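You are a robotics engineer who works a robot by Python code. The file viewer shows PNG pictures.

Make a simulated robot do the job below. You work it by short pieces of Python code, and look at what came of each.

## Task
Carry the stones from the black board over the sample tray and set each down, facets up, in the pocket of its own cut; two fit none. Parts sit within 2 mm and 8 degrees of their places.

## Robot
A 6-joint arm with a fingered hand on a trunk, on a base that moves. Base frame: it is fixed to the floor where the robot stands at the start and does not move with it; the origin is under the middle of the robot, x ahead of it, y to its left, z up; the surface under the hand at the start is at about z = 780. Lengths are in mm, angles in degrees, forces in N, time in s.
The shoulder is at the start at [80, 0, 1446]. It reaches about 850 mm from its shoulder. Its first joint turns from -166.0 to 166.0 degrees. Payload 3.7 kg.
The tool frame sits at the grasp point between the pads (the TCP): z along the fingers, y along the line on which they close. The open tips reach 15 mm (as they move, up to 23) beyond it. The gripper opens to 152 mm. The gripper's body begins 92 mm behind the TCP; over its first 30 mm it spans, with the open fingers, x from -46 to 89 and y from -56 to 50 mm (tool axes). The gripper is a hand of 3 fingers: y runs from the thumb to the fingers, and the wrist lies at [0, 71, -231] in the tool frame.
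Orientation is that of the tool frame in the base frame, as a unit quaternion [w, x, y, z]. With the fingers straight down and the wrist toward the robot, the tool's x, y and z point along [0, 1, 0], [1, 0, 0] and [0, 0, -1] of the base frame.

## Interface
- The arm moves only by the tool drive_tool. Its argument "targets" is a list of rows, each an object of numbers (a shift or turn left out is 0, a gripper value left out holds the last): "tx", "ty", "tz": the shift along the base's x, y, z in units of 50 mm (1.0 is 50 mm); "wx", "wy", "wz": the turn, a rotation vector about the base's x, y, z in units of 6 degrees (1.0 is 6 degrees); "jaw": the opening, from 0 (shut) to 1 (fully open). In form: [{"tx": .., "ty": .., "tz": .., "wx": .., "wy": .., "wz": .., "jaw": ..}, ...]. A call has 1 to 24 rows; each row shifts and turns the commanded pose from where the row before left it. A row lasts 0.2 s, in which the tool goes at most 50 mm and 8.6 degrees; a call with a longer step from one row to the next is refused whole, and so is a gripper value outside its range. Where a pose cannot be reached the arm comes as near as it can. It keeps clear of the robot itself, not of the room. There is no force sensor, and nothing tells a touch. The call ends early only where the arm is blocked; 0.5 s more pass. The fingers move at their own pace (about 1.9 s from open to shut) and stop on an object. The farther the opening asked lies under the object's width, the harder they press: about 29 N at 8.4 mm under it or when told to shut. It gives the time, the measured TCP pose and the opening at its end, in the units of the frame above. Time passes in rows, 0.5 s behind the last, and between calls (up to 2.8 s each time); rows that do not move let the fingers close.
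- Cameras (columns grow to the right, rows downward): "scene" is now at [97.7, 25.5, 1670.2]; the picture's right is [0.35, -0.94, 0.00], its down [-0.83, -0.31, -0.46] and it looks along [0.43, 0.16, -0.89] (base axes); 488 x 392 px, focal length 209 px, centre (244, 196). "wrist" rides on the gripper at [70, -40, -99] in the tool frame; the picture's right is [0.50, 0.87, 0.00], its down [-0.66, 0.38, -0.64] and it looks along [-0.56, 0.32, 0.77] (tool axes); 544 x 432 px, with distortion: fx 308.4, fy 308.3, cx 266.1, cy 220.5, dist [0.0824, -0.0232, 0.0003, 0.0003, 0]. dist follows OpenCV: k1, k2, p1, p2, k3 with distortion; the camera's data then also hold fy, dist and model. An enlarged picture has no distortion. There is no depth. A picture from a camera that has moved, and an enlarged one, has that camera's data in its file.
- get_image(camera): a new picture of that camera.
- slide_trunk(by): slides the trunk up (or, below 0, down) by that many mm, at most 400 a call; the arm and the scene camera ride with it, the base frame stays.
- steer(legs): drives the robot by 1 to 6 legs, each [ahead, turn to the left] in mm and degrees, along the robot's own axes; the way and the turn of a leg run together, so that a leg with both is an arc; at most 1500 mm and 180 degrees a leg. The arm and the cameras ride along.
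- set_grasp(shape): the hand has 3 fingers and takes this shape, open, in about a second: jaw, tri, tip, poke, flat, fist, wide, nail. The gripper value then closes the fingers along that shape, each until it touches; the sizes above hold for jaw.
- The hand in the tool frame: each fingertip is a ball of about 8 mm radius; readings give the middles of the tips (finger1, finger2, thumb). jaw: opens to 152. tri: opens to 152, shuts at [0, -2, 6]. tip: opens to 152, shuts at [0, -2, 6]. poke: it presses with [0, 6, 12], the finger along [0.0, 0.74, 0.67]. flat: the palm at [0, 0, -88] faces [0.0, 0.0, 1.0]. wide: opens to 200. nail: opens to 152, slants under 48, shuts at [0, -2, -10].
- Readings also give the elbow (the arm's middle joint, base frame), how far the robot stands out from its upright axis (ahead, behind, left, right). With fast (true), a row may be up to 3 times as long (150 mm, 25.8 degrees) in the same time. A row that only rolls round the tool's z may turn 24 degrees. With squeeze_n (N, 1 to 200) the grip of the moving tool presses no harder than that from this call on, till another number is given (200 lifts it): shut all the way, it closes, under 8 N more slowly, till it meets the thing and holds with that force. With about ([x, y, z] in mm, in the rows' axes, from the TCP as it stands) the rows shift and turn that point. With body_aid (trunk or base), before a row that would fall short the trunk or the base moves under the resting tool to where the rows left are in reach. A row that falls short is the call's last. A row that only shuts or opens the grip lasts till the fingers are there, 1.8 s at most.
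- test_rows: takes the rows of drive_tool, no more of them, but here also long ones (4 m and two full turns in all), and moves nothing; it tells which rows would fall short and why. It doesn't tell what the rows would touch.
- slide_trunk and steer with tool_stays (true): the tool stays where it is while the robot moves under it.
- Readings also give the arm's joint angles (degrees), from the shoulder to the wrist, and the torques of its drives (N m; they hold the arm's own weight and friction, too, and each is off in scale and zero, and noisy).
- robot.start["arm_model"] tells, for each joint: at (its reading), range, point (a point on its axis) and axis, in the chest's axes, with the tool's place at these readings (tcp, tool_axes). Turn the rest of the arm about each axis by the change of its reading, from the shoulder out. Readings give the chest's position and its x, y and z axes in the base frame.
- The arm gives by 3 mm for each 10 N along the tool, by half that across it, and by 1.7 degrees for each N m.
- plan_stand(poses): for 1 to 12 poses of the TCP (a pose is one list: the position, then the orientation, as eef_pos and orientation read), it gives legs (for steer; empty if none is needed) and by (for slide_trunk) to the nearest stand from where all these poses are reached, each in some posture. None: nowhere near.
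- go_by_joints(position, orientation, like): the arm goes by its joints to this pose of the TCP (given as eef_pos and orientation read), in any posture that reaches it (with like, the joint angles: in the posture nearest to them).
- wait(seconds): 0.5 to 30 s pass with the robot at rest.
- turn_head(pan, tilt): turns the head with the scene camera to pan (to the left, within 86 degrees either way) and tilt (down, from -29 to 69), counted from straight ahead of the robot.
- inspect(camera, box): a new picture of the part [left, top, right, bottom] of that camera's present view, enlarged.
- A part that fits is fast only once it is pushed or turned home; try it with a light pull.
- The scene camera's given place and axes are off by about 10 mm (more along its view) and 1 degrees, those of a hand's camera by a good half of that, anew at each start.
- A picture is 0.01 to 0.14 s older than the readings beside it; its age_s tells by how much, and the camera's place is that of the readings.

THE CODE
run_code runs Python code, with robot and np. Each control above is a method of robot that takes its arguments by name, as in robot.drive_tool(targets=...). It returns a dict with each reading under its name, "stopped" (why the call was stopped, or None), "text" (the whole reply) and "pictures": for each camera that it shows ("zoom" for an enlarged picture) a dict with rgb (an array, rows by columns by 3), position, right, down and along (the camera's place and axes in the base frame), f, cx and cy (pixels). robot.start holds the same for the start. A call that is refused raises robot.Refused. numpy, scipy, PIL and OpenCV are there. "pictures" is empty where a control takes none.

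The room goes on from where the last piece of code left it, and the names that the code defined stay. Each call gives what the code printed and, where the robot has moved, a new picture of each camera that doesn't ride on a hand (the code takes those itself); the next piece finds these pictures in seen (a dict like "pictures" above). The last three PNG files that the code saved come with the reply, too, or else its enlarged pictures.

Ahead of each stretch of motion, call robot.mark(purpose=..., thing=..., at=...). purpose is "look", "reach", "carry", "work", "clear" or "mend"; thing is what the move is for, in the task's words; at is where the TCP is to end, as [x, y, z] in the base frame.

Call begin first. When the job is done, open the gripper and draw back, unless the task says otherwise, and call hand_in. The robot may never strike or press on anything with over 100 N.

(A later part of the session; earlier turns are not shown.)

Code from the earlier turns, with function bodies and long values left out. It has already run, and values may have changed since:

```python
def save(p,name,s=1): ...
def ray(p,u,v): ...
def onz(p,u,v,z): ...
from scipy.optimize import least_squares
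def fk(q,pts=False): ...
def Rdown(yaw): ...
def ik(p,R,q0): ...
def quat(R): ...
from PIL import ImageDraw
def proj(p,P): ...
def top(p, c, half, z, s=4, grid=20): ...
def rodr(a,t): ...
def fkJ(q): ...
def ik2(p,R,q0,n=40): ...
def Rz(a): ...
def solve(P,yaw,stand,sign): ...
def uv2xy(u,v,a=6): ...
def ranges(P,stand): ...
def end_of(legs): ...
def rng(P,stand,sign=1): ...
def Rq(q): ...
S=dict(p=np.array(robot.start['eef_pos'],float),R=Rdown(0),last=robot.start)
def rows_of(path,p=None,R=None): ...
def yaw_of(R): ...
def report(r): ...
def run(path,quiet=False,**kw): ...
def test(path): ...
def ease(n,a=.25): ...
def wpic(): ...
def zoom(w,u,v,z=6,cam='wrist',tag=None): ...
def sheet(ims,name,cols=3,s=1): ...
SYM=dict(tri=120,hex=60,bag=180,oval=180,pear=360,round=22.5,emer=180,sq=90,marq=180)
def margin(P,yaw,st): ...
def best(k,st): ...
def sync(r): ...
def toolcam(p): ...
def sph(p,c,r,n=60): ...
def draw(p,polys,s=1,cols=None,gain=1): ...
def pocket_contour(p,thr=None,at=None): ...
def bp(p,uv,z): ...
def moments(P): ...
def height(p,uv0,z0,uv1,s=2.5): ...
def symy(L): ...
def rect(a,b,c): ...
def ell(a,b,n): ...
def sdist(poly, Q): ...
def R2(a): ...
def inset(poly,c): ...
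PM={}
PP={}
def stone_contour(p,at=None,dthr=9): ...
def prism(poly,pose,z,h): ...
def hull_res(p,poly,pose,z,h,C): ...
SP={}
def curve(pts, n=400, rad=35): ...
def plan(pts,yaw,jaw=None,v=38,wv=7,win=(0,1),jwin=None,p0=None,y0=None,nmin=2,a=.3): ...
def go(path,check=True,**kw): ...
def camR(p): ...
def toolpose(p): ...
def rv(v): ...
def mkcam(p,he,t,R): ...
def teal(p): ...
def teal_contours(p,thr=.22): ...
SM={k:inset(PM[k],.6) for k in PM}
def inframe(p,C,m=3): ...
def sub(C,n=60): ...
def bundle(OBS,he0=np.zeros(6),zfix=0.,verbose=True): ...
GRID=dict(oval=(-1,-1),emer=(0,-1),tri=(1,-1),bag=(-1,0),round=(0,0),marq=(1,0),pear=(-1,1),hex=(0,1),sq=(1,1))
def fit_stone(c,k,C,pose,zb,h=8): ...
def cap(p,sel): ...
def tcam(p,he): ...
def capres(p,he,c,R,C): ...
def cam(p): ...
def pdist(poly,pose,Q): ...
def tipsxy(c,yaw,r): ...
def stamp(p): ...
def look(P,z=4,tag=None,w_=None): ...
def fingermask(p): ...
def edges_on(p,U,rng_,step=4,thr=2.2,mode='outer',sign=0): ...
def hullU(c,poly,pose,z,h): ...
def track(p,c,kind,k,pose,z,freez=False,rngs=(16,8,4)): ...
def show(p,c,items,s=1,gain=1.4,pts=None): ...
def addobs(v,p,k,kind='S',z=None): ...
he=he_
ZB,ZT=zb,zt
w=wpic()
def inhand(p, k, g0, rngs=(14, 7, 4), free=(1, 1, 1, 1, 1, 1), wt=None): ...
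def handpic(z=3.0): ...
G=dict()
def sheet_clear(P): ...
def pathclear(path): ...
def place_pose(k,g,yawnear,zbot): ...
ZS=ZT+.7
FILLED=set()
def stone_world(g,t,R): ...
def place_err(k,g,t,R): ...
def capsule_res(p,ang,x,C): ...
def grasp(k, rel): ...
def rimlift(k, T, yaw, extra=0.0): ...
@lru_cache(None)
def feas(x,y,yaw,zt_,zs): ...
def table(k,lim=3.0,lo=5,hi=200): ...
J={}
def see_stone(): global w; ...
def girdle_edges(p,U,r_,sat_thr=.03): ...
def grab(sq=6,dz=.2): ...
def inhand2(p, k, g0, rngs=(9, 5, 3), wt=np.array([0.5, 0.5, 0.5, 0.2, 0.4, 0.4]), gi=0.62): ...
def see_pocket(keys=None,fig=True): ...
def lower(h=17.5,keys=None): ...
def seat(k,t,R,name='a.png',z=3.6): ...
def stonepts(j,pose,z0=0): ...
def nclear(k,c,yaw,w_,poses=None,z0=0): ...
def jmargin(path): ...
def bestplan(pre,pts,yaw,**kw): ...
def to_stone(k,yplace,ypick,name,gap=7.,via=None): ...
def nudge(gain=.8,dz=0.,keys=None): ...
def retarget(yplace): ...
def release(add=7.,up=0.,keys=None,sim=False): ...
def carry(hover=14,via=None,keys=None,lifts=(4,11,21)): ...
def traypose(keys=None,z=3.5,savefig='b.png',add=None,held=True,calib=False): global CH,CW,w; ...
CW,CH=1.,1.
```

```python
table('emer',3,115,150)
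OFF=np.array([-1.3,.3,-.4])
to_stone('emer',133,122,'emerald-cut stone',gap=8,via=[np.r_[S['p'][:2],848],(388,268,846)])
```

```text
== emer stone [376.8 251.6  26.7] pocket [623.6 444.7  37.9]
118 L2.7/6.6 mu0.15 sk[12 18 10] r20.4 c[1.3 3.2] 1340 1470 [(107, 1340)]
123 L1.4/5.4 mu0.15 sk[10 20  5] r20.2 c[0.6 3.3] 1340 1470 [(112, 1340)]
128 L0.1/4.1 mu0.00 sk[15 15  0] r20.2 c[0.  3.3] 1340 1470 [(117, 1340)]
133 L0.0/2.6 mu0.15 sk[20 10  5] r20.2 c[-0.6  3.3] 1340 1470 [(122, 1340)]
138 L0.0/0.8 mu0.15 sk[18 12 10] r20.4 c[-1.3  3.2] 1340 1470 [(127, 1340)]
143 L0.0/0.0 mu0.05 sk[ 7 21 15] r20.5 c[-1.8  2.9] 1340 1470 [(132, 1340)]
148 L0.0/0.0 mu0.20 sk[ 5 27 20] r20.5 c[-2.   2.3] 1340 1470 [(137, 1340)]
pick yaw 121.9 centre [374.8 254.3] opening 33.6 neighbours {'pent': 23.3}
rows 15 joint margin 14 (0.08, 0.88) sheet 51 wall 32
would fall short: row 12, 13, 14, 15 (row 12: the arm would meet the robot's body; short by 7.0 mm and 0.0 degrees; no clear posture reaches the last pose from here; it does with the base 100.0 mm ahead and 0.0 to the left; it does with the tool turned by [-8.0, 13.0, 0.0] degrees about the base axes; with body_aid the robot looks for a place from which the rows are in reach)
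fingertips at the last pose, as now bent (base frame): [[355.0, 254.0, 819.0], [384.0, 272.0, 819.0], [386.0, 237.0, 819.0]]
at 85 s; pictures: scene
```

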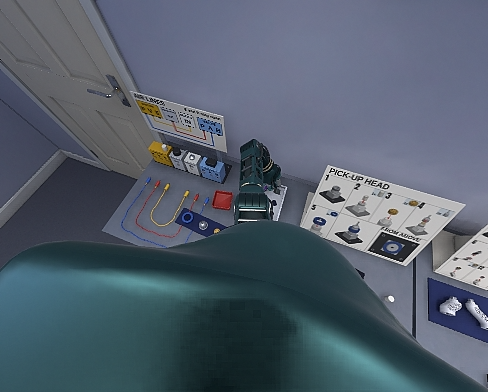

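```python
for zt_ in(1376,1430,1446,1460,1475):
    st_=(135.1,366.6,6.1,zt_);print(zt_)
    for nm,P,y,zs in[('emer pick',(375,254),122,(801,824,846)),('emer place',(621.6,447),133,(812,826,846)),('pear pick',(392,174),63,(801,824,846)),('pear place',(554.5,549),86,(812,826,846)),('oval pick',(487,98),44,(801,824,846)),('oval place',(571,438),50,(812,826,846)),('bag pick',(360,115),12,(801,824,846)),('bag place',(556,494),69,(812,826,846))]:
        o=[]
        for z in zs:
            q,e=solve([*P,z],y,st_,1);o.append('j2 %4.0f j4 %3.0f j6 %4.0f%s'%(q[1],q[3],q[5],' X' if e>1 else '  '))
        print('   %-11s'%nm,' | '.join(o))
```

```text
1376
   emer pick   j2  -27 j4 119 j6  -59   | j2  -28 j4 125 j6  -63   | j2  -27 j4 129 j6  -68  
   emer place  j2   14 j4  82 j6  -79   | j2   14 j4  85 j6  -82   | j2   14 j4  89 j6  -85  
   pear pick   j2   -8 j4 105 j6  -92   | j2   -8 j4 110 j6  -95   | j2   -7 j4 115 j6  -99  
   pear place  j2   22 j4  69 j6 -115   | j2   22 j4  73 j6 -115 X | j2   22 j4  77 j6 -115 X
   oval pick   j2   17 j4  75 j6  -98   | j2   17 j4  80 j6 -102   | j2   17 j4  85 j6 -106  
   oval place  j2   21 j4  71 j6 -115 X | j2   21 j4  75 j6 -115 X | j2   21 j4  80 j6 -115 X
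   bag pick    j2    5 j4  92 j6 -113   | j2    5 j4  96 j6 -115 X | j2    5 j4 101 j6 -115 X
   bag place   j2   20 j4  73 j6 -115 X | j2   20 j4  76 j6 -115 X | j2   20 j4  81 j6 -115 X
1430
   emer pick   j2  -26 j4 107 j6  -49   | j2  -27 j4 112 j6  -53   | j2  -27 j4 117 j6  -57  
   emer place  j2   15 j4  67 j6  -69   | j2   15 j4  71 j6  -72   | j2   14 j4  77 j6  -76  
   pear pick   j2   -7 j4  93 j6  -82   | j2   -8 j4  98 j6  -86   | j2   -8 j4 103 j6  -90  
   pear place  j2   25 j4  52 j6 -103   | j2   24 j4  57 j6 -106   | j2   23 j4  64 j6 -111  
   oval pick   j2   19 j4  59 j6  -88   | j2   18 j4  66 j6  -92   | j2   17 j4  72 j6  -96  
   oval place  j2   24 j4  54 j6 -111   | j2   23 j4  59 j6 -115   | j2   22 j4  65 j6 -115 X
   bag pick    j2    6 j4  78 j6 -103   | j2    5 j4  84 j6 -108   | j2    5 j4  89 j6 -112  
   bag place   j2   22 j4  57 j6 -109   | j2   21 j4  62 j6 -112   | j2   20 j4  68 j6 -115 X
1446
   emer pick   j2  -25 j4 102 j6  -46   | j2  -26 j4 108 j6  -50   | j2  -27 j4 114 j6  -54  
   emer place  j2   16 j4  62 j6  -66   | j2   15 j4  67 j6  -69   | j2   15 j4  73 j6  -73  
   pear pick   j2   -6 j4  88 j6  -80   | j2   -7 j4  94 j6  -84   | j2   -8 j4 100 j6  -87  
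   pear place  j2   27 j4  45 j6  -99   | j2   25 j4  51 j6 -103   | j2   24 j4  59 j6 -107  
   oval pick   j2   21 j4  52 j6  -84   | j2   19 j4  61 j6  -89   | j2   18 j4  68 j6  -94  
   oval place  j2   26 j4  47 j6 -107   | j2   24 j4  53 j6 -111   | j2   23 j4  60 j6 -115 X
   bag pick    j2    7 j4  73 j6 -100   | j2    6 j4  80 j6 -105   | j2    5 j4  86 j6 -109  
   bag place   j2   24 j4  51 j6 -105   | j2   22 j4  56 j6 -108   | j2   21 j4  63 j6 -113  
1460
   emer pick   j2  -24 j4  99 j6  -43   | j2  -25 j4 105 j6  -47   | j2  -26 j4 110 j6  -51  
   emer place  j2   18 j4  57 j6  -63   | j2   16 j4  62 j6  -66   | j2   15 j4  69 j6  -70  
   pear pick   j2   -6 j4  84 j6  -77   | j2   -7 j4  91 j6  -81   | j2   -8 j4  96 j6  -85  
   pear place  j2   29 j4  37 j6  -94   | j2   27 j4  45 j6  -99   | j2   25 j4  54 j6 -104  
   oval pick   j2   23 j4  46 j6  -81   | j2   20 j4  56 j6  -86   | j2   18 j4  64 j6  -91  
   oval place  j2   28 j4  40 j6 -102   | j2   26 j4  47 j6 -107   | j2   24 j4  55 j6 -112  
   bag pick    j2    8 j4  69 j6  -97   | j2    6 j4  76 j6 -102   | j2    5 j4  82 j6 -106  
   bag place   j2   25 j4  44 j6 -100   | j2   24 j4  51 j6 -105   | j2   22 j4  58 j6 -110  
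1475
   emer pick   j2  -23 j4  95 j6  -41   | j2  -24 j4 101 j6  -45   | j2  -26 j4 107 j6  -49  
   emer place  j2   19 j4  51 j6  -60   | j2   18 j4  57 j6  -63   | j2   16 j4  64 j6  -67  
   pear pick   j2   -5 j4  80 j6  -75   | j2   -6 j4  87 j6  -79   | j2   -7 j4  93 j6  -82  
   pear place  j2   34 j4  24 j6  -86   | j2   29 j4  37 j6  -94   | j2   26 j4  48 j6 -100  
   oval pick   j2   26 j4  37 j6  -76   | j2   22 j4  50 j6  -83   | j2   19 j4  59 j6  -88  
   oval place  j2   32 j4  29 j6  -95   | j2   28 j4  40 j6 -102   | j2   25 j4  50 j6 -108  
   bag pick    j2    9 j4  64 j6  -94   | j2    7 j4  72 j6  -99   | j2    6 j4  78 j6 -103  
   bag place   j2   28 j4  35 j6  -95   | j2   25 j4  44 j6 -100   | j2   23 j4  53 j6 -106
at 85 s; pictures: none, as the robot has not moved
```

```python
for P,y in[((375,254,802),122),((385,254,802),122),((395,254,802),122),((405,254,802),122),((415,254,802),122),((375,254,760),122),((375,254,718),122),((385,254,718),122),((395,254,718),122),((375,254,802),107),((375,254,802),90)]:
    t=test([(np.array([500,330,850.]),Rdown(y)),(np.array(P,float),Rdown(y))]);q,e=solve(P,y,(135.1,366.6,6.1,1376),1)
    print(P,y,q.round(),t.split('\n')[0][:110])
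```

```text
(375, 254, 802) 122 [  33.  -27.    0.  120.  -23.  -59. -142.] would fall short: row 2 (row 2: the arm would meet the robot's body; short by 61.0 mm and 0.0 degrees; no clea
(385, 254, 802) 122 [  31.  -26.    0.  119.  -24.  -60. -141.] would fall short: row 2 (row 2: the arm would meet the robot's body; short by 50.0 mm and 0.0 degrees; the las
(395, 254, 802) 122 [  29.  -24.    0.  118.  -25.  -62. -140.] would fall short: row 2 (row 2: the arm would meet the robot's body; short by 37.0 mm and 0.0 degrees; the las
(405, 254, 802) 122 [  28.  -23.    0.  117.  -25.  -63. -138.] would fall short: row 2 (row 2: the arm would meet the robot's body; short by 22.0 mm and 0.0 degrees; the las
(415, 254, 802) 122 [  27.  -21.    0.  116.  -26.  -64. -138.] every row is in reach
(375, 254, 760) 122 [  33.  -26.    0.  110.  -26.  -51. -138.] would fall short: row 2 (row 2: the arm would meet the robot's body; short by 68.0 mm and 0.0 degrees; the las
(375, 254, 718) 122 [  33.  -24.    0.   99.  -29.  -43. -133.] would fall short: row 2 (row 2: the arm would meet the robot's body; short by 71.0 mm and 0.0 degrees; the las
(385, 254, 718) 122 [  31.  -23.    0.   98.  -30.  -45. -131.] would fall short: row 2 (row 2: the arm would meet the robot's body; short by 52.0 mm and 0.0 degrees; the las
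(395, 254, 718) 122 [  29.  -21.    0.   97.  -31.  -46. -129.] every row is in reach
(375, 254, 802) 107 [  27.  -25.    0.  119.  -33.  -70. -123.] would fall short: row 2 (row 2: the arm would meet the robot's body; short by 41.0 mm and 0.0 degrees; the las
(375, 254, 802) 90 [  23.  -22.    0.  117.  -38.  -83. -106.] would fall short: row 2 (row 2: the arm would meet the robot's body; short by 12.0 mm and 0.0 degrees; the las
at 85 s; pictures: scene
```

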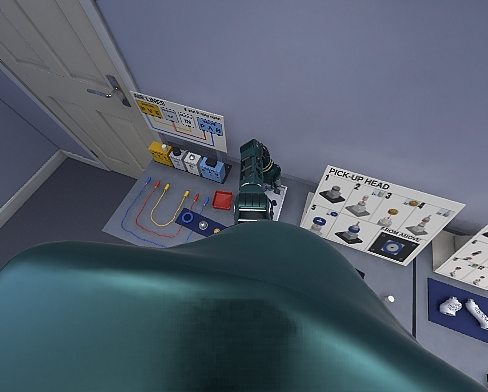

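```python
JOBS=[('emerP',(375,254),123,(801,824,846)),('emerS',(621.6,447),134,(812,826,846)),('pearP',(392,174),63,(801,824,846)),('pearS',(554.5,549),86,(812,826,846)),('ovalP',(487,98),44,(801,824,846)),('ovalS',(571,438),50,(812,826,846)),('bagP',(360,115),12,(801,824,846)),('bagS',(556,494),69,(812,826,846))]
for back in(50,60,70):
  for zt_ in(1376,1390,1405,1420,1435):
    st_=(135.1-back*.9943,366.6-back*.106,6.1,zt_);o={}
    for nm,P,y,zs in JOBS:
        m=99
        for z in zs:
            q,e=solve([*P,z],y,st_,1);m=min(m,-e if e>1 else min(q[1]+21.5,q[3]-10,q[5]+115,q[6]+172))
        o[nm]=round(m)
    print(back,zt_,o)
```

```text
50 1376 {'emerP': 2, 'emerS': 35, 'pearP': 12, 'pearS': 1, 'ovalP': 10, 'ovalS': -51, 'bagP': -47, 'bagS': -32}
50 1390 {'emerP': 2, 'emerS': 38, 'pearP': 15, 'pearS': 3, 'ovalP': 12, 'ovalS': -33, 'bagP': -34, 'bagS': -16}
50 1405 {'emerP': 2, 'emerS': 40, 'pearP': 17, 'pearS': 7, 'ovalP': 15, 'ovalS': -13, 'bagP': -19, 'bagS': 0}
50 1420 {'emerP': 2, 'emerS': 43, 'pearP': 19, 'pearS': 10, 'ovalP': 18, 'ovalS': 1, 'bagP': -5, 'bagS': 4}
50 1435 {'emerP': 2, 'emerS': 38, 'pearP': 20, 'pearS': -3, 'ovalP': 21, 'ovalS': -3, 'bagP': 2, 'bagS': 8}
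60 1376 {'emerP': 3, 'emerS': 36, 'pearP': 12, 'pearS': 2, 'ovalP': 10, 'ovalS': -41, 'bagP': -50, 'bagS': -23}
60 1390 {'emerP': 3, 'emerS': 39, 'pearP': 14, 'pearS': 5, 'ovalP': 12, 'ovalS': -22, 'bagP': -36, 'bagS': -7}
60 1405 {'emerP': 3, 'emerS': 42, 'pearP': 16, 'pearS': 8, 'ovalP': 15, 'ovalS': -2, 'bagP': -21, 'bagS': 2}
60 1420 {'emerP': 3, 'emerS': 40, 'pearP': 19, 'pearS': 4, 'ovalP': 18, 'ovalS': -2, 'bagP': -7, 'bagS': 6}
60 1435 {'emerP': 3, 'emerS': 33, 'pearP': 21, 'pearS': -10, 'ovalP': 21, 'ovalS': -12, 'bagP': 2, 'bagS': -3}
70 1376 {'emerP': 5, 'emerS': 37, 'pearP': 11, 'pearS': 4, 'ovalP': 10, 'ovalS': -29, 'bagP': -51, 'bagS': -14}
70 1390 {'emerP': 5, 'emerS': 40, 'pearP': 14, 'pearS': 7, 'ovalP': 13, 'ovalS': -10, 'bagP': -38, 'bagS': 1}
70 1405 {'emerP': 5, 'emerS': 41, 'pearP': 16, 'pearS': 11, 'ovalP': 16, 'ovalS': 2, 'bagP': -23, 'bagS': 4}
70 1420 {'emerP': 5, 'emerS': 35, 'pearP': 18, 'pearS': -8, 'ovalP': 19, 'ovalS': -11, 'bagP': -8, 'bagS': 4}
70 1435 {'emerP': 5, 'emerS': 27, 'pearP': 21, 'pearS': -17, 'ovalP': 14, 'ovalS': -20, 'bagP': 1, 'bagS': -12}
at 85 s; pictures: none, as the robot has not moved
```

```python
robot.mark(purpose='clear',thing='marquise stone',at=[668.,508.,898.])
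r=robot.slide_trunk(by=84);S['last']=r;S['p']=S['p']+[0,0,84];report(r);print(np.array(r['eef_pos'])-S['p'])
J['k']=None
t,R=traypose();
ims=[]
for k in FILLED:
    u,v=proj(mkcam(w,he,t,R),np.r_[PP[k][:2],ZS+1])
    if 0<u<544 and 0<v<432:
        p=zoom(w,u,v,5);c=mkcam(p,he,t,R);ims.append(draw(p,[proj(c,prism(SM[k],PP[k],ZS-3.7,8)[1])],1,[(0,255,255)],1.3))
sheet(ims,'c.png',3)
table('pear',3,70,105)
```

```text
t 87.0 pos [668.2, 510.2, 898.8] yaw 104.7 z-axis [-0.001  0.004 -1.   ] w 23.1 stopped None 
  q [-18.9, 35.4, 0.0, 46.4, -39.0, -90.1, -76.8] tips [[18.0, 9.9, 6.4], [-16.9, 10.6, 6.4], [-0.3, -19.9, 5.5]] chest [135.2, 365.1, 1459.7]
[-0.20406526  1.7246214   0.14557425]
tray fit [ 0.09 -0.09  0.09  0.   -0.    0.02 -0.   -0.01] {'tri': 65, 'round': 31, 'marq': 34, 'hex': 69, 'sq': 0} res 0.03
== pear stone [391.  174.3  30.5] pocket [553.3 548.5  52.9]
 73 L2.3/4.4 mu0.10 sk[ 3 23 15] r19.1 c[-0.7 -0.9] 1445 1470 [(51, 1340)]
 78 L1.2/3.3 mu0.10 sk[ 2 16 10] r19.2 c[-0.1 -1.1] 1445 1470 [(56, 1340)]
 83 L0.0/1.9 mu0.25 sk[ 7 21  5] r19.4 c[ 0.4 -1.1] 1410 1470 [(61, 1340)]
 88 L0.0/1.7 mu0.35 sk[12 26  5] r19.6 c[ 0.9 -1.2] 1410 1470 [(66, 1340)]
 93 L0.8/2.9 mu0.25 sk[17 31 17] r19.9 c[ 1.9 -1.2] 1410 1470 [(71, 1340)]
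 98 L1.4/3.5 mu0.30 sk[22 32 22] r20.1 c[ 3.4 -1. ] 1376 1470 [(76, 1340)]
103 L2.2/4.3 mu0.30 sk[27 19 17] r20.3 c[ 4.4 -0.6] 1376 1470 [(81, 1340)]
at 87 s; pictures: scene, b.png, c.png
```

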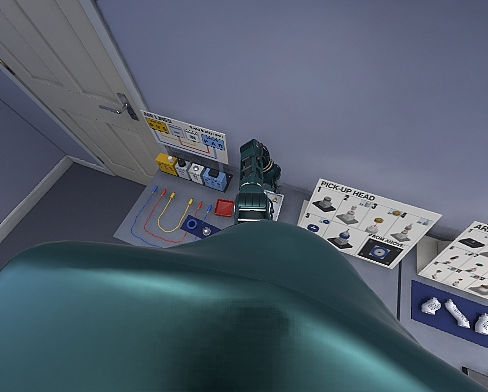

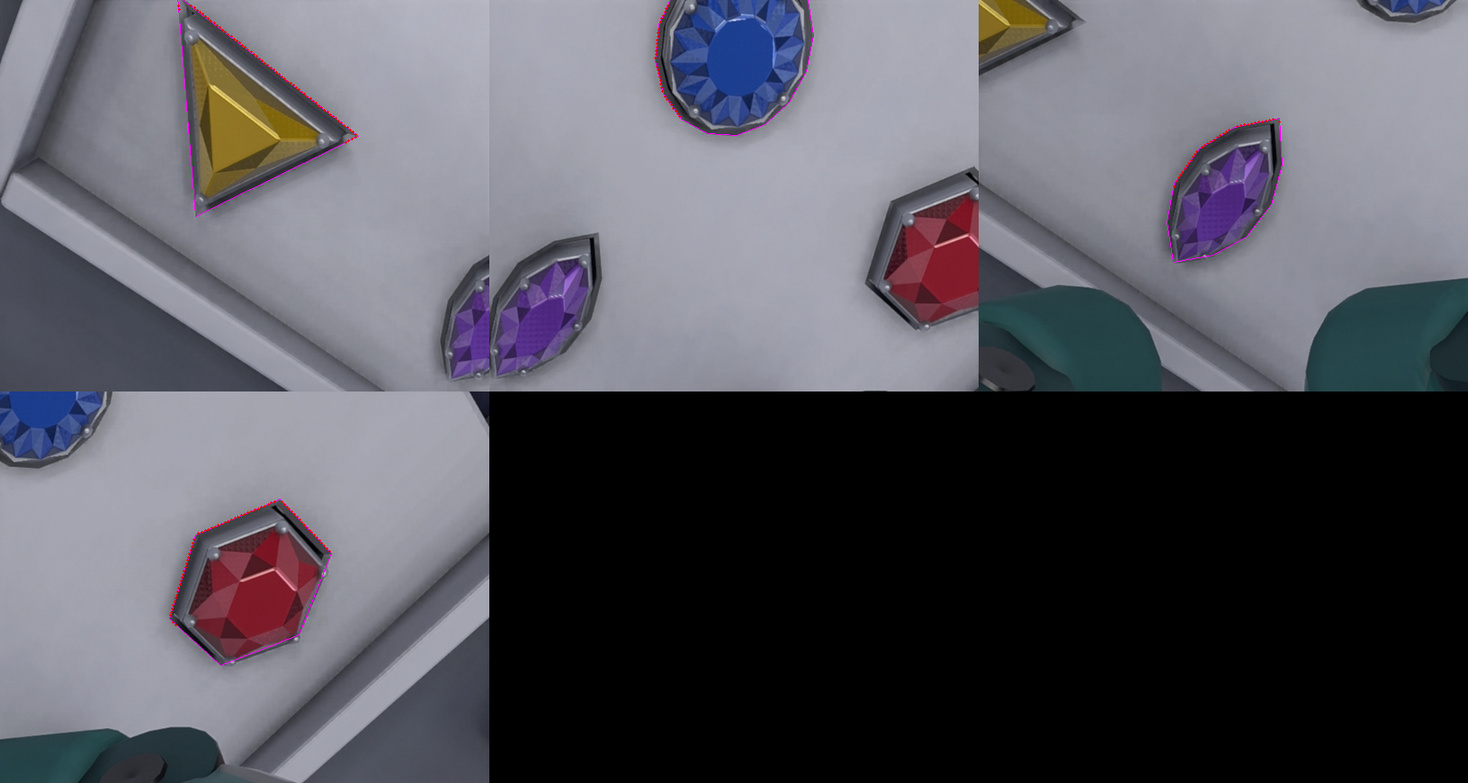

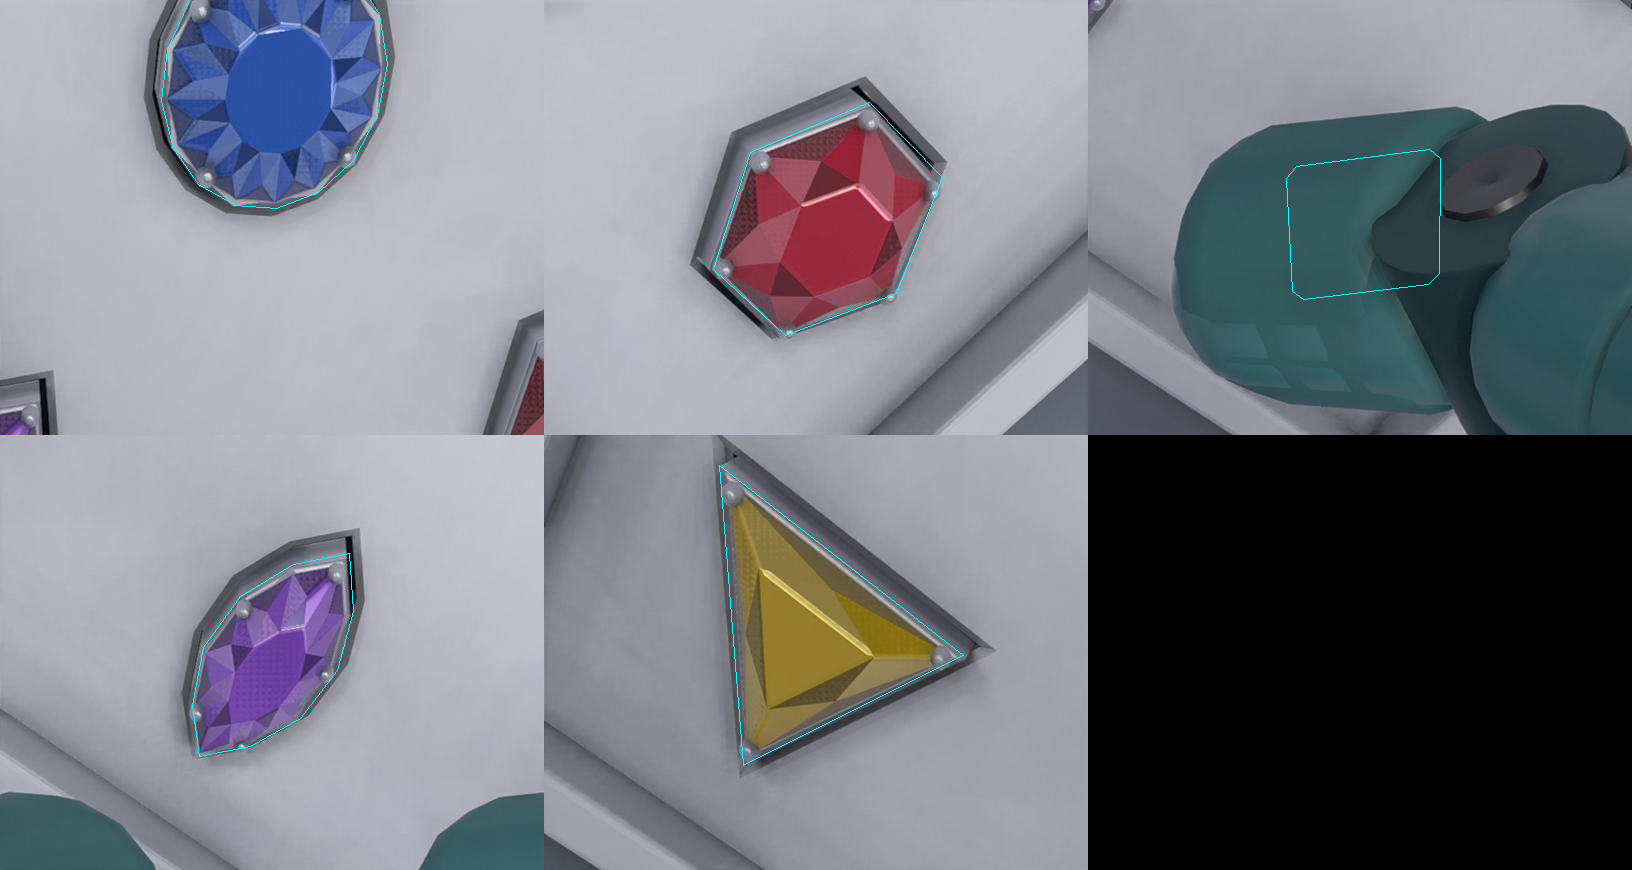

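```python
def to_stone(k,yplace,ypick,name,gap=7.,via=None,lifts=(4,12)):
    dy=yplace-PP[k][2];gq=grasp(k,dy)
    a=SP[k][2]+SYM[k]*np.round((ypick-dy-SP[k][2])/SYM[k]);SP[k][2]=a;yaw=a+dy
    c=R2(a)@gq['c']+SP[k][:2];wo=2*gq['r']-14.9+gap
    J.clear();J.update(k=k,dy=dy,gq=gq,yplace=yplace,name=name,wo=wo)
    print('pick yaw %.1f centre %s opening %.1f'%(yaw,c.round(1),wo),'neighbours',nclear(k,c,yaw,wo-2.7))
    H=np.r_[c,824]-OFF;p0=S['p'];lift=[(p0+[0,0,z],S['R'],None) for z in lifts]
    path=bestplan(lift,list(via)+[H],yaw,p0=lift[-1][0] if lift else p0,jaw=wo/152,jwin=.12,v=42)
    robot.mark(purpose='reach',thing=name,at=[float(c[0]),float(c[1]),801.])
    r=go(path)
    if r is not None: see_stone()
to_stone('pear',83,61,'pear stone',gap=8,via=[(545,400,868),(400,190,846)],lifts=())
```

```text
pick yaw 60.6 centre [391.9 173.5] opening 31.8 neighbours {'pent': 18.7, 'bag': 14.2}
rows 14 joint margin 12 (0.08, 0.88) sheet 67 wall 41
t 90.1 pos [392.4, 174.4, 824.2] yaw 60.5 z-axis [-0.001  0.004 -1.   ] w 31.9 stopped None 
  q [39.2, -6.2, 0.0, 90.5, -40.1, -83.5, -89.2] tips [[21.4, 11.6, 6.1], [-20.7, 12.0, 6.0], [-0.6, -24.0, 5.8]] chest [135.1, 364.7, 1459.7]
  cmd [393.23 173.2  824.4 ] yaw 60.61 meas-cmd [-0.83  1.2  -0.2 ]
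stone [389.85 174.95  30.61 786.03] moved [-1.2  0.7  0.1] 113 0.14 step [ -1.89   0.31 -23.24] turn 0.26
at 90 s; pictures: scene, a.png, b.png
```

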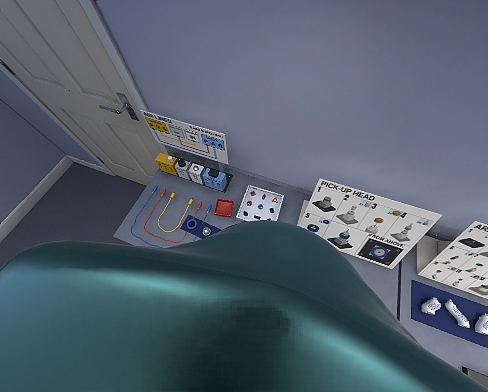

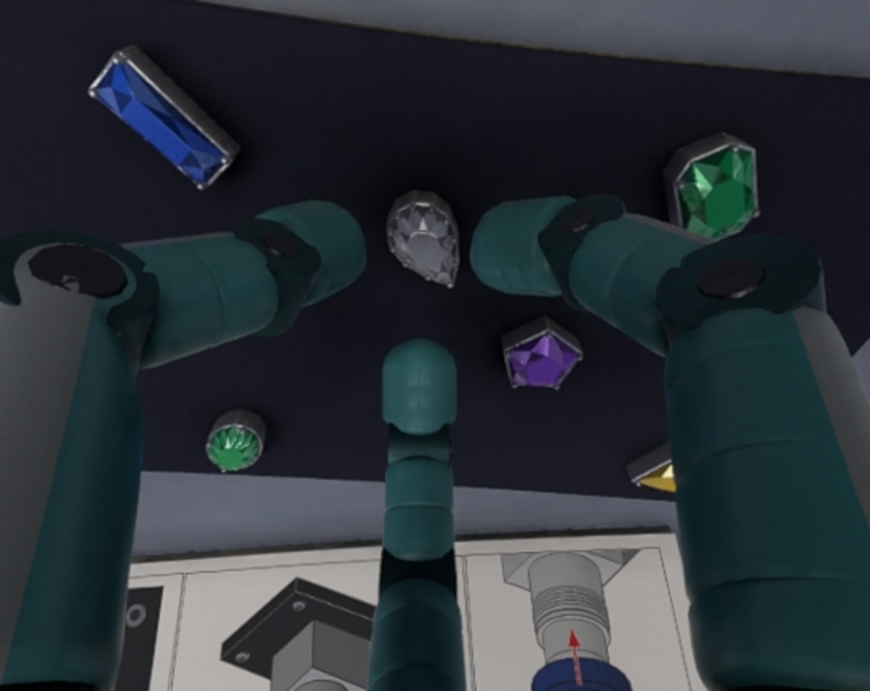

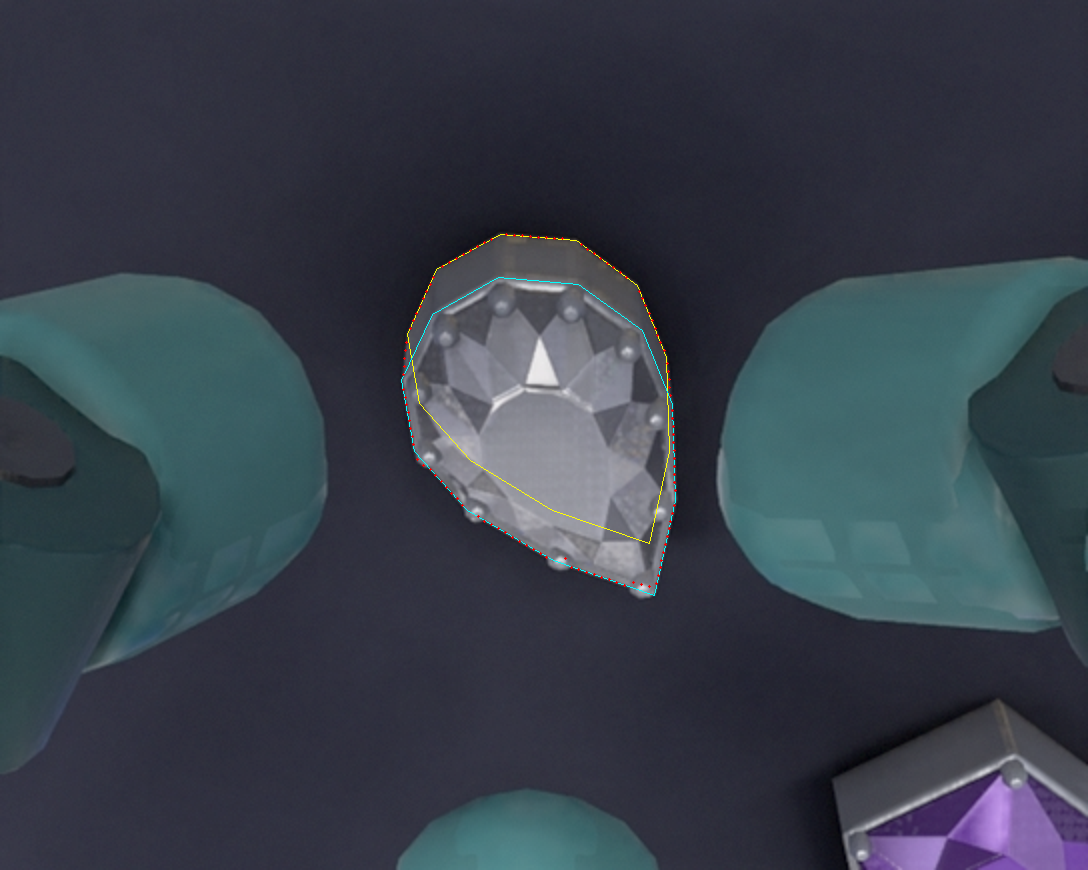

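```python
J['d'][:2]*=.85
grab(dz=-.3)
```

```text
t 92.4 pos [390.5, 174.8, 801.9] yaw 60.5 z-axis [ 0.001  0.002 -1.   ] w 17.9 stopped None 
  q [39.3, -5.3, 0.0, 84.3, -40.8, -79.4, -85.8] tips [[15.7, 8.8, 6.0], [-13.9, 7.9, 6.0], [-0.2, -15.7, 6.1]] chest [135.1, 364.9, 1459.6]
  cmd [391.62 173.47 800.86] yaw 60.87 meas-cmd [-1.12  1.33  1.04]
[-0.73, 4.37, 0.11, 3.64, -0.62, -0.09, -0.02]
planned [  0.23   1.18 -16.2  -30.09   0.     0.  ] 
held    [  1.38   1.94 -16.07 -26.23  -0.21   0.21] 69 0.13
at 92 s; pictures: scene, a.png
```

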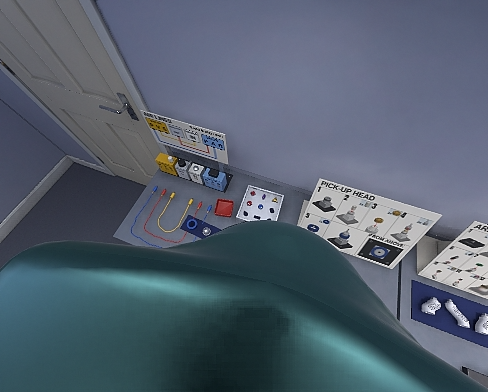

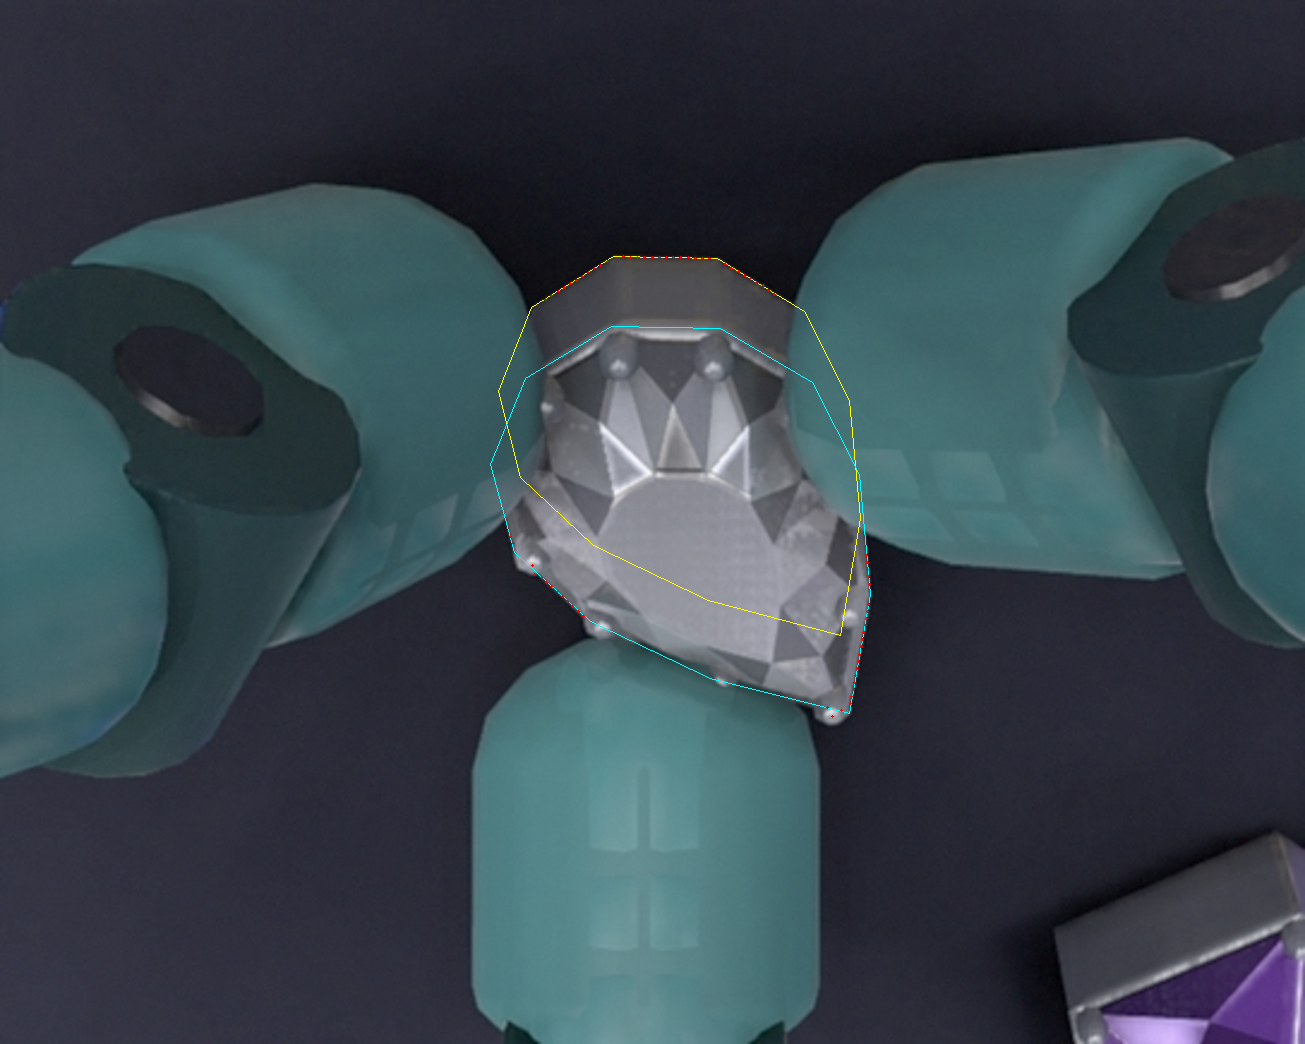

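```python
def needlift(g=None):
    k=J['k'];P,yaw=place_pose(k,G[k] if g is None else g,J['yplace'],ZS);T=np.array(S['last']['fingertips'])[:,:2]
    T=T*(1+np.array([2.0,2.0,3.2])/np.linalg.norm(T,axis=1))[:,None];Tw=P[:2]+T@Rdown(yaw)[:2,:2].T
    print('yaw %.1f lift needed holding %.1f, opened %.1f'%(yaw,rimlift(k,Tw,yaw,0),rimlift(k,Tw,yaw,3)))
needlift()
OFF=np.array([-.7,1.3,0])
carry(via=[np.r_[S['p'][:2]+[5,10],846],(525,410,846)])
```

```text
yaw 79.1 lift needed holding 0.0, opened 2.5
rows 17 joint margin 6 (0.08, 0.88) sheet 70 wall 117
yaw 79.1
t 96.5 pos [555.9, 545.7, 827.0] yaw 79.0 z-axis [ 0.  0. -1.] w 17.7 stopped None 
  q [-28.2, 28.3, 0.0, 42.7, -27.3, -100.5, -42.5] tips [[14.7, 8.4, 6.2], [-13.7, 8.0, 4.6], [-0.1, -15.1, 5.9]] chest [134.7, 364.8, 1459.7]
  cmd [555.64 545.49 825.08] yaw 79.14 meas-cmd [0.26 0.21 1.92]
tray fit [-0.11 -0.58  0.4  -0.03  0.03 -0.07 -0.01  0.02] {'oval': 79, 'emer': 32, 'tri': 0, 'bag': 167, 'round': 11, 'marq': 29, 'pear': 48, 'hex': 16, 'sq': 3} res 0.06
change in grip [ 0.08 -0.14  0.13  1.01 -0.    0.18] (34, 0) (32, 0)
stone-pocket: dx 0.94 dy -0.58, bottom over surface 15.78, turn needed 0.28 tilt [-0.01 -0.03]
stone-pocket: dx 1.10 dy -0.53, bottom over surface 15.91, turn needed -0.73 tilt [-0.01 -0.03]
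tcp over surface 31.85
at 96 s; pictures: scene, b.png, a.png, c.png
```

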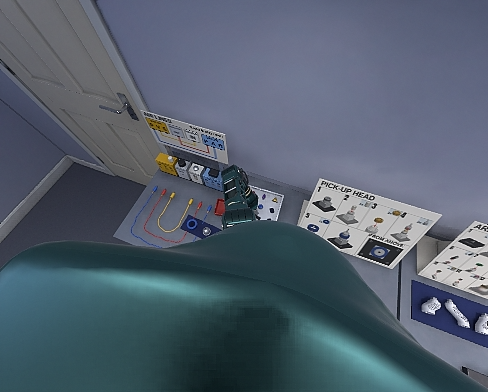

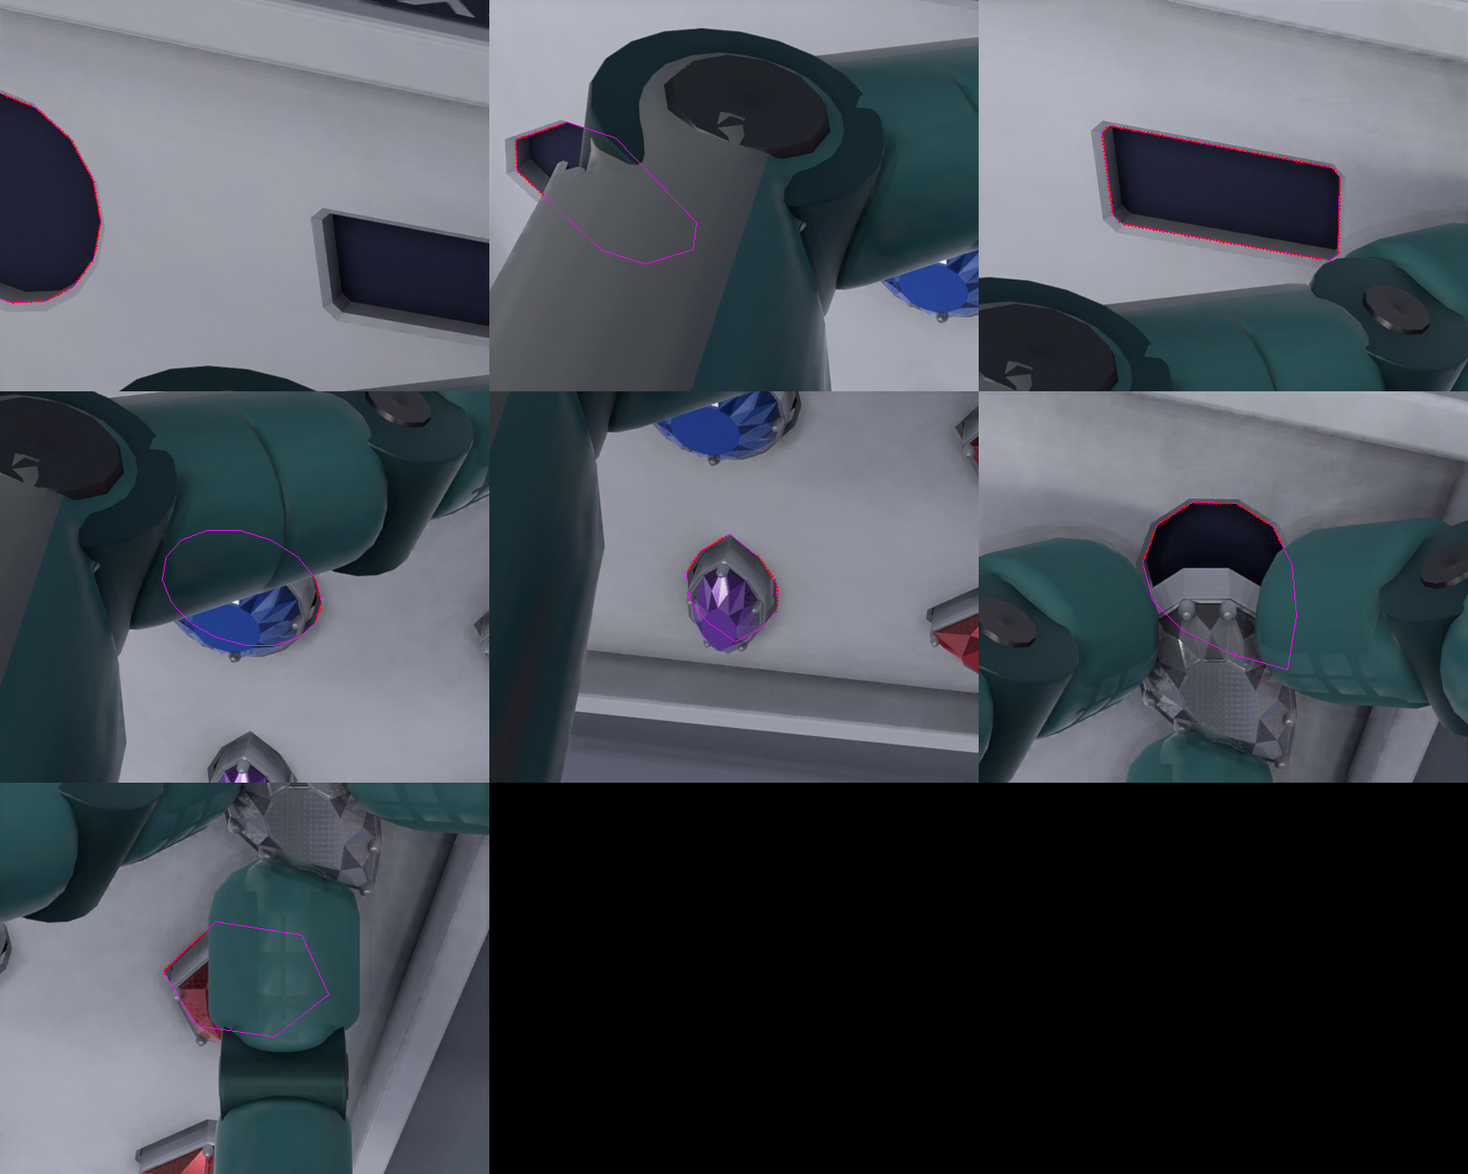

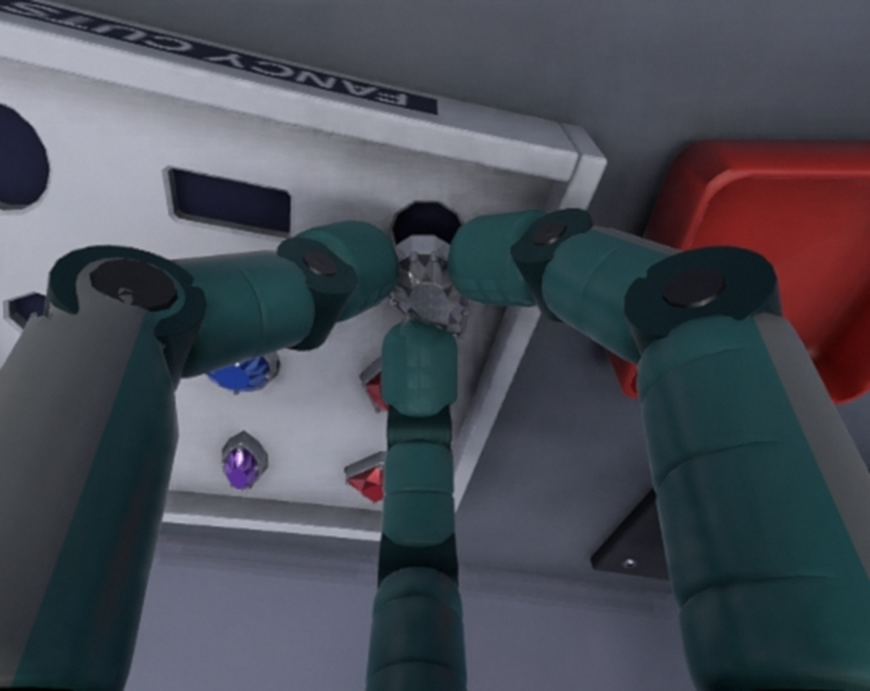

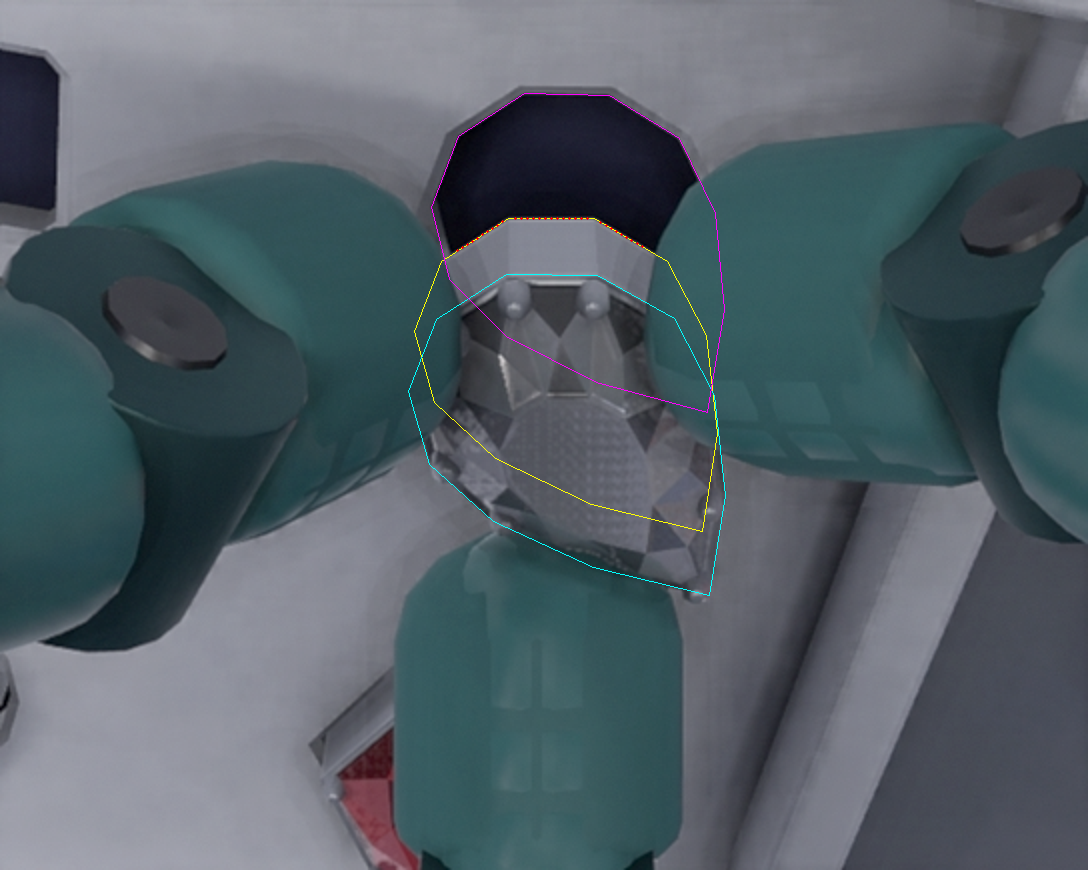

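```python
J['e']=(np.array([-.85,.45]),J['e'][1],-.4)
lower(17.7)
```

```text
t 97.8 pos [554.3, 545.3, 812.4] yaw 79.0 z-axis [ 0.  0. -1.] w 16.7 stopped None 
  q [-28.3, 31.1, 0.0, 33.8, -26.9, -95.3, -39.6] tips [[14.7, 8.4, 6.2], [-14.0, 8.1, 6.3], [-0.1, -15.1, 5.9]] chest [135.5, 364.1, 1459.7]
  cmd [554.79 545.94 810.94] yaw 78.74 meas-cmd [-0.49 -0.64  1.46]
[-0.72, 10.96, 0.07, 3.25, -0.45, -0.27, 0.03]
tray fit [ 0.2   0.03  0.51 -0.    0.01 -0.02 -0.01  0.05] {'emer': 9, 'tri': 0, 'bag': 145, 'round': 19, 'marq': 22, 'pear': 32, 'hex': 20, 'sq': 3} res 0.06
change in grip [ 0.08 -0.2  -0.17  0.63 -0.43 -0.22] (34, 0) (32, 0)
stone-pocket: dx 0.44 dy 0.36, bottom over surface 1.71, turn needed 0.30 tilt [0.03 0.  ]
stone-pocket: dx 0.66 dy 0.41, bottom over surface 1.54, turn needed -0.34 tilt [0.03 0.  ]
tcp over surface 17.77
at 98 s; pictures: scene, c.png
```

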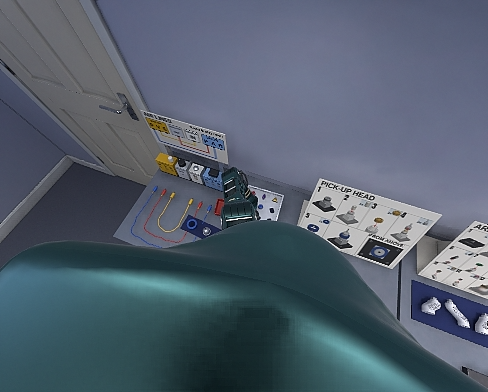

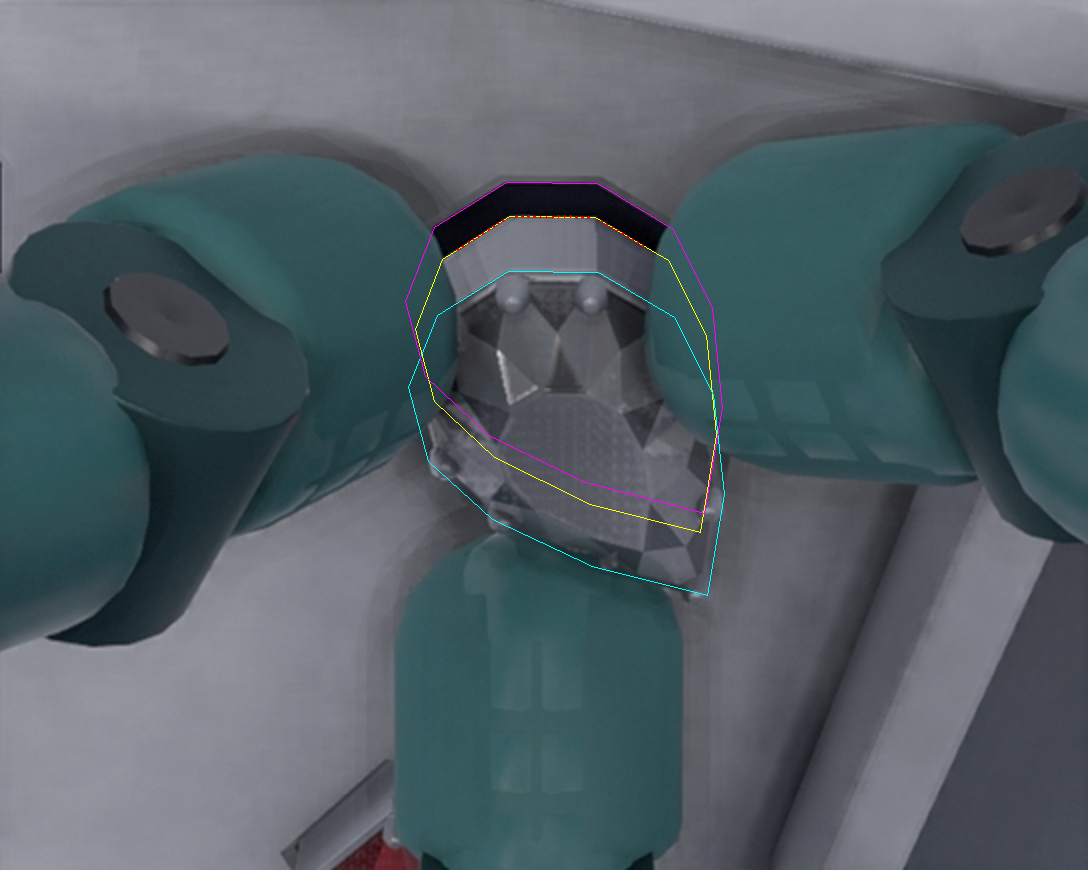

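```python
J['e']=(np.array([-.75,-.42]),J['e'][1],0.)
nudge(1.,-.2)
```

```text
t 98.5 pos [553.5, 546.4, 812.3] yaw 79.0 z-axis [ 0.  0. -1.] w 17.6 stopped None 
  q [-28.3, 30.8, 0.0, 34.3, -26.9, -95.4, -39.7] tips [[14.7, 8.4, 6.2], [-14.1, 7.7, 5.8], [-0.1, -15.1, 5.9]] chest [135.9, 364.2, 1459.6]
  cmd [554.04 545.52 810.74] yaw 78.74 meas-cmd [-0.54  0.88  1.56]
[-0.69, 10.68, 0.1, 2.73, -0.4, -0.39, -0.01]
tray fit [ 0.28 -0.17  0.31  0.01  0.02 -0.07 -0.    0.04] {'emer': 7, 'tri': 0, 'bag': 137, 'round': 23, 'marq': 22, 'pear': 29, 'hex': 20, 'sq': 3} res 0.04
change in grip [ 0.12 -0.16  0.04  1.6  -0.2   0.05] (34, 0) (31, 0)
stone-pocket: dx -0.27 dy 0.11, bottom over surface 1.14, turn needed 0.26 tilt [0.   0.01]
stone-pocket: dx -0.09 dy 0.20, bottom over surface 1.18, turn needed -1.34 tilt [0.   0.01]
tcp over surface 17.21
at 98 s; pictures: scene, c.png
```

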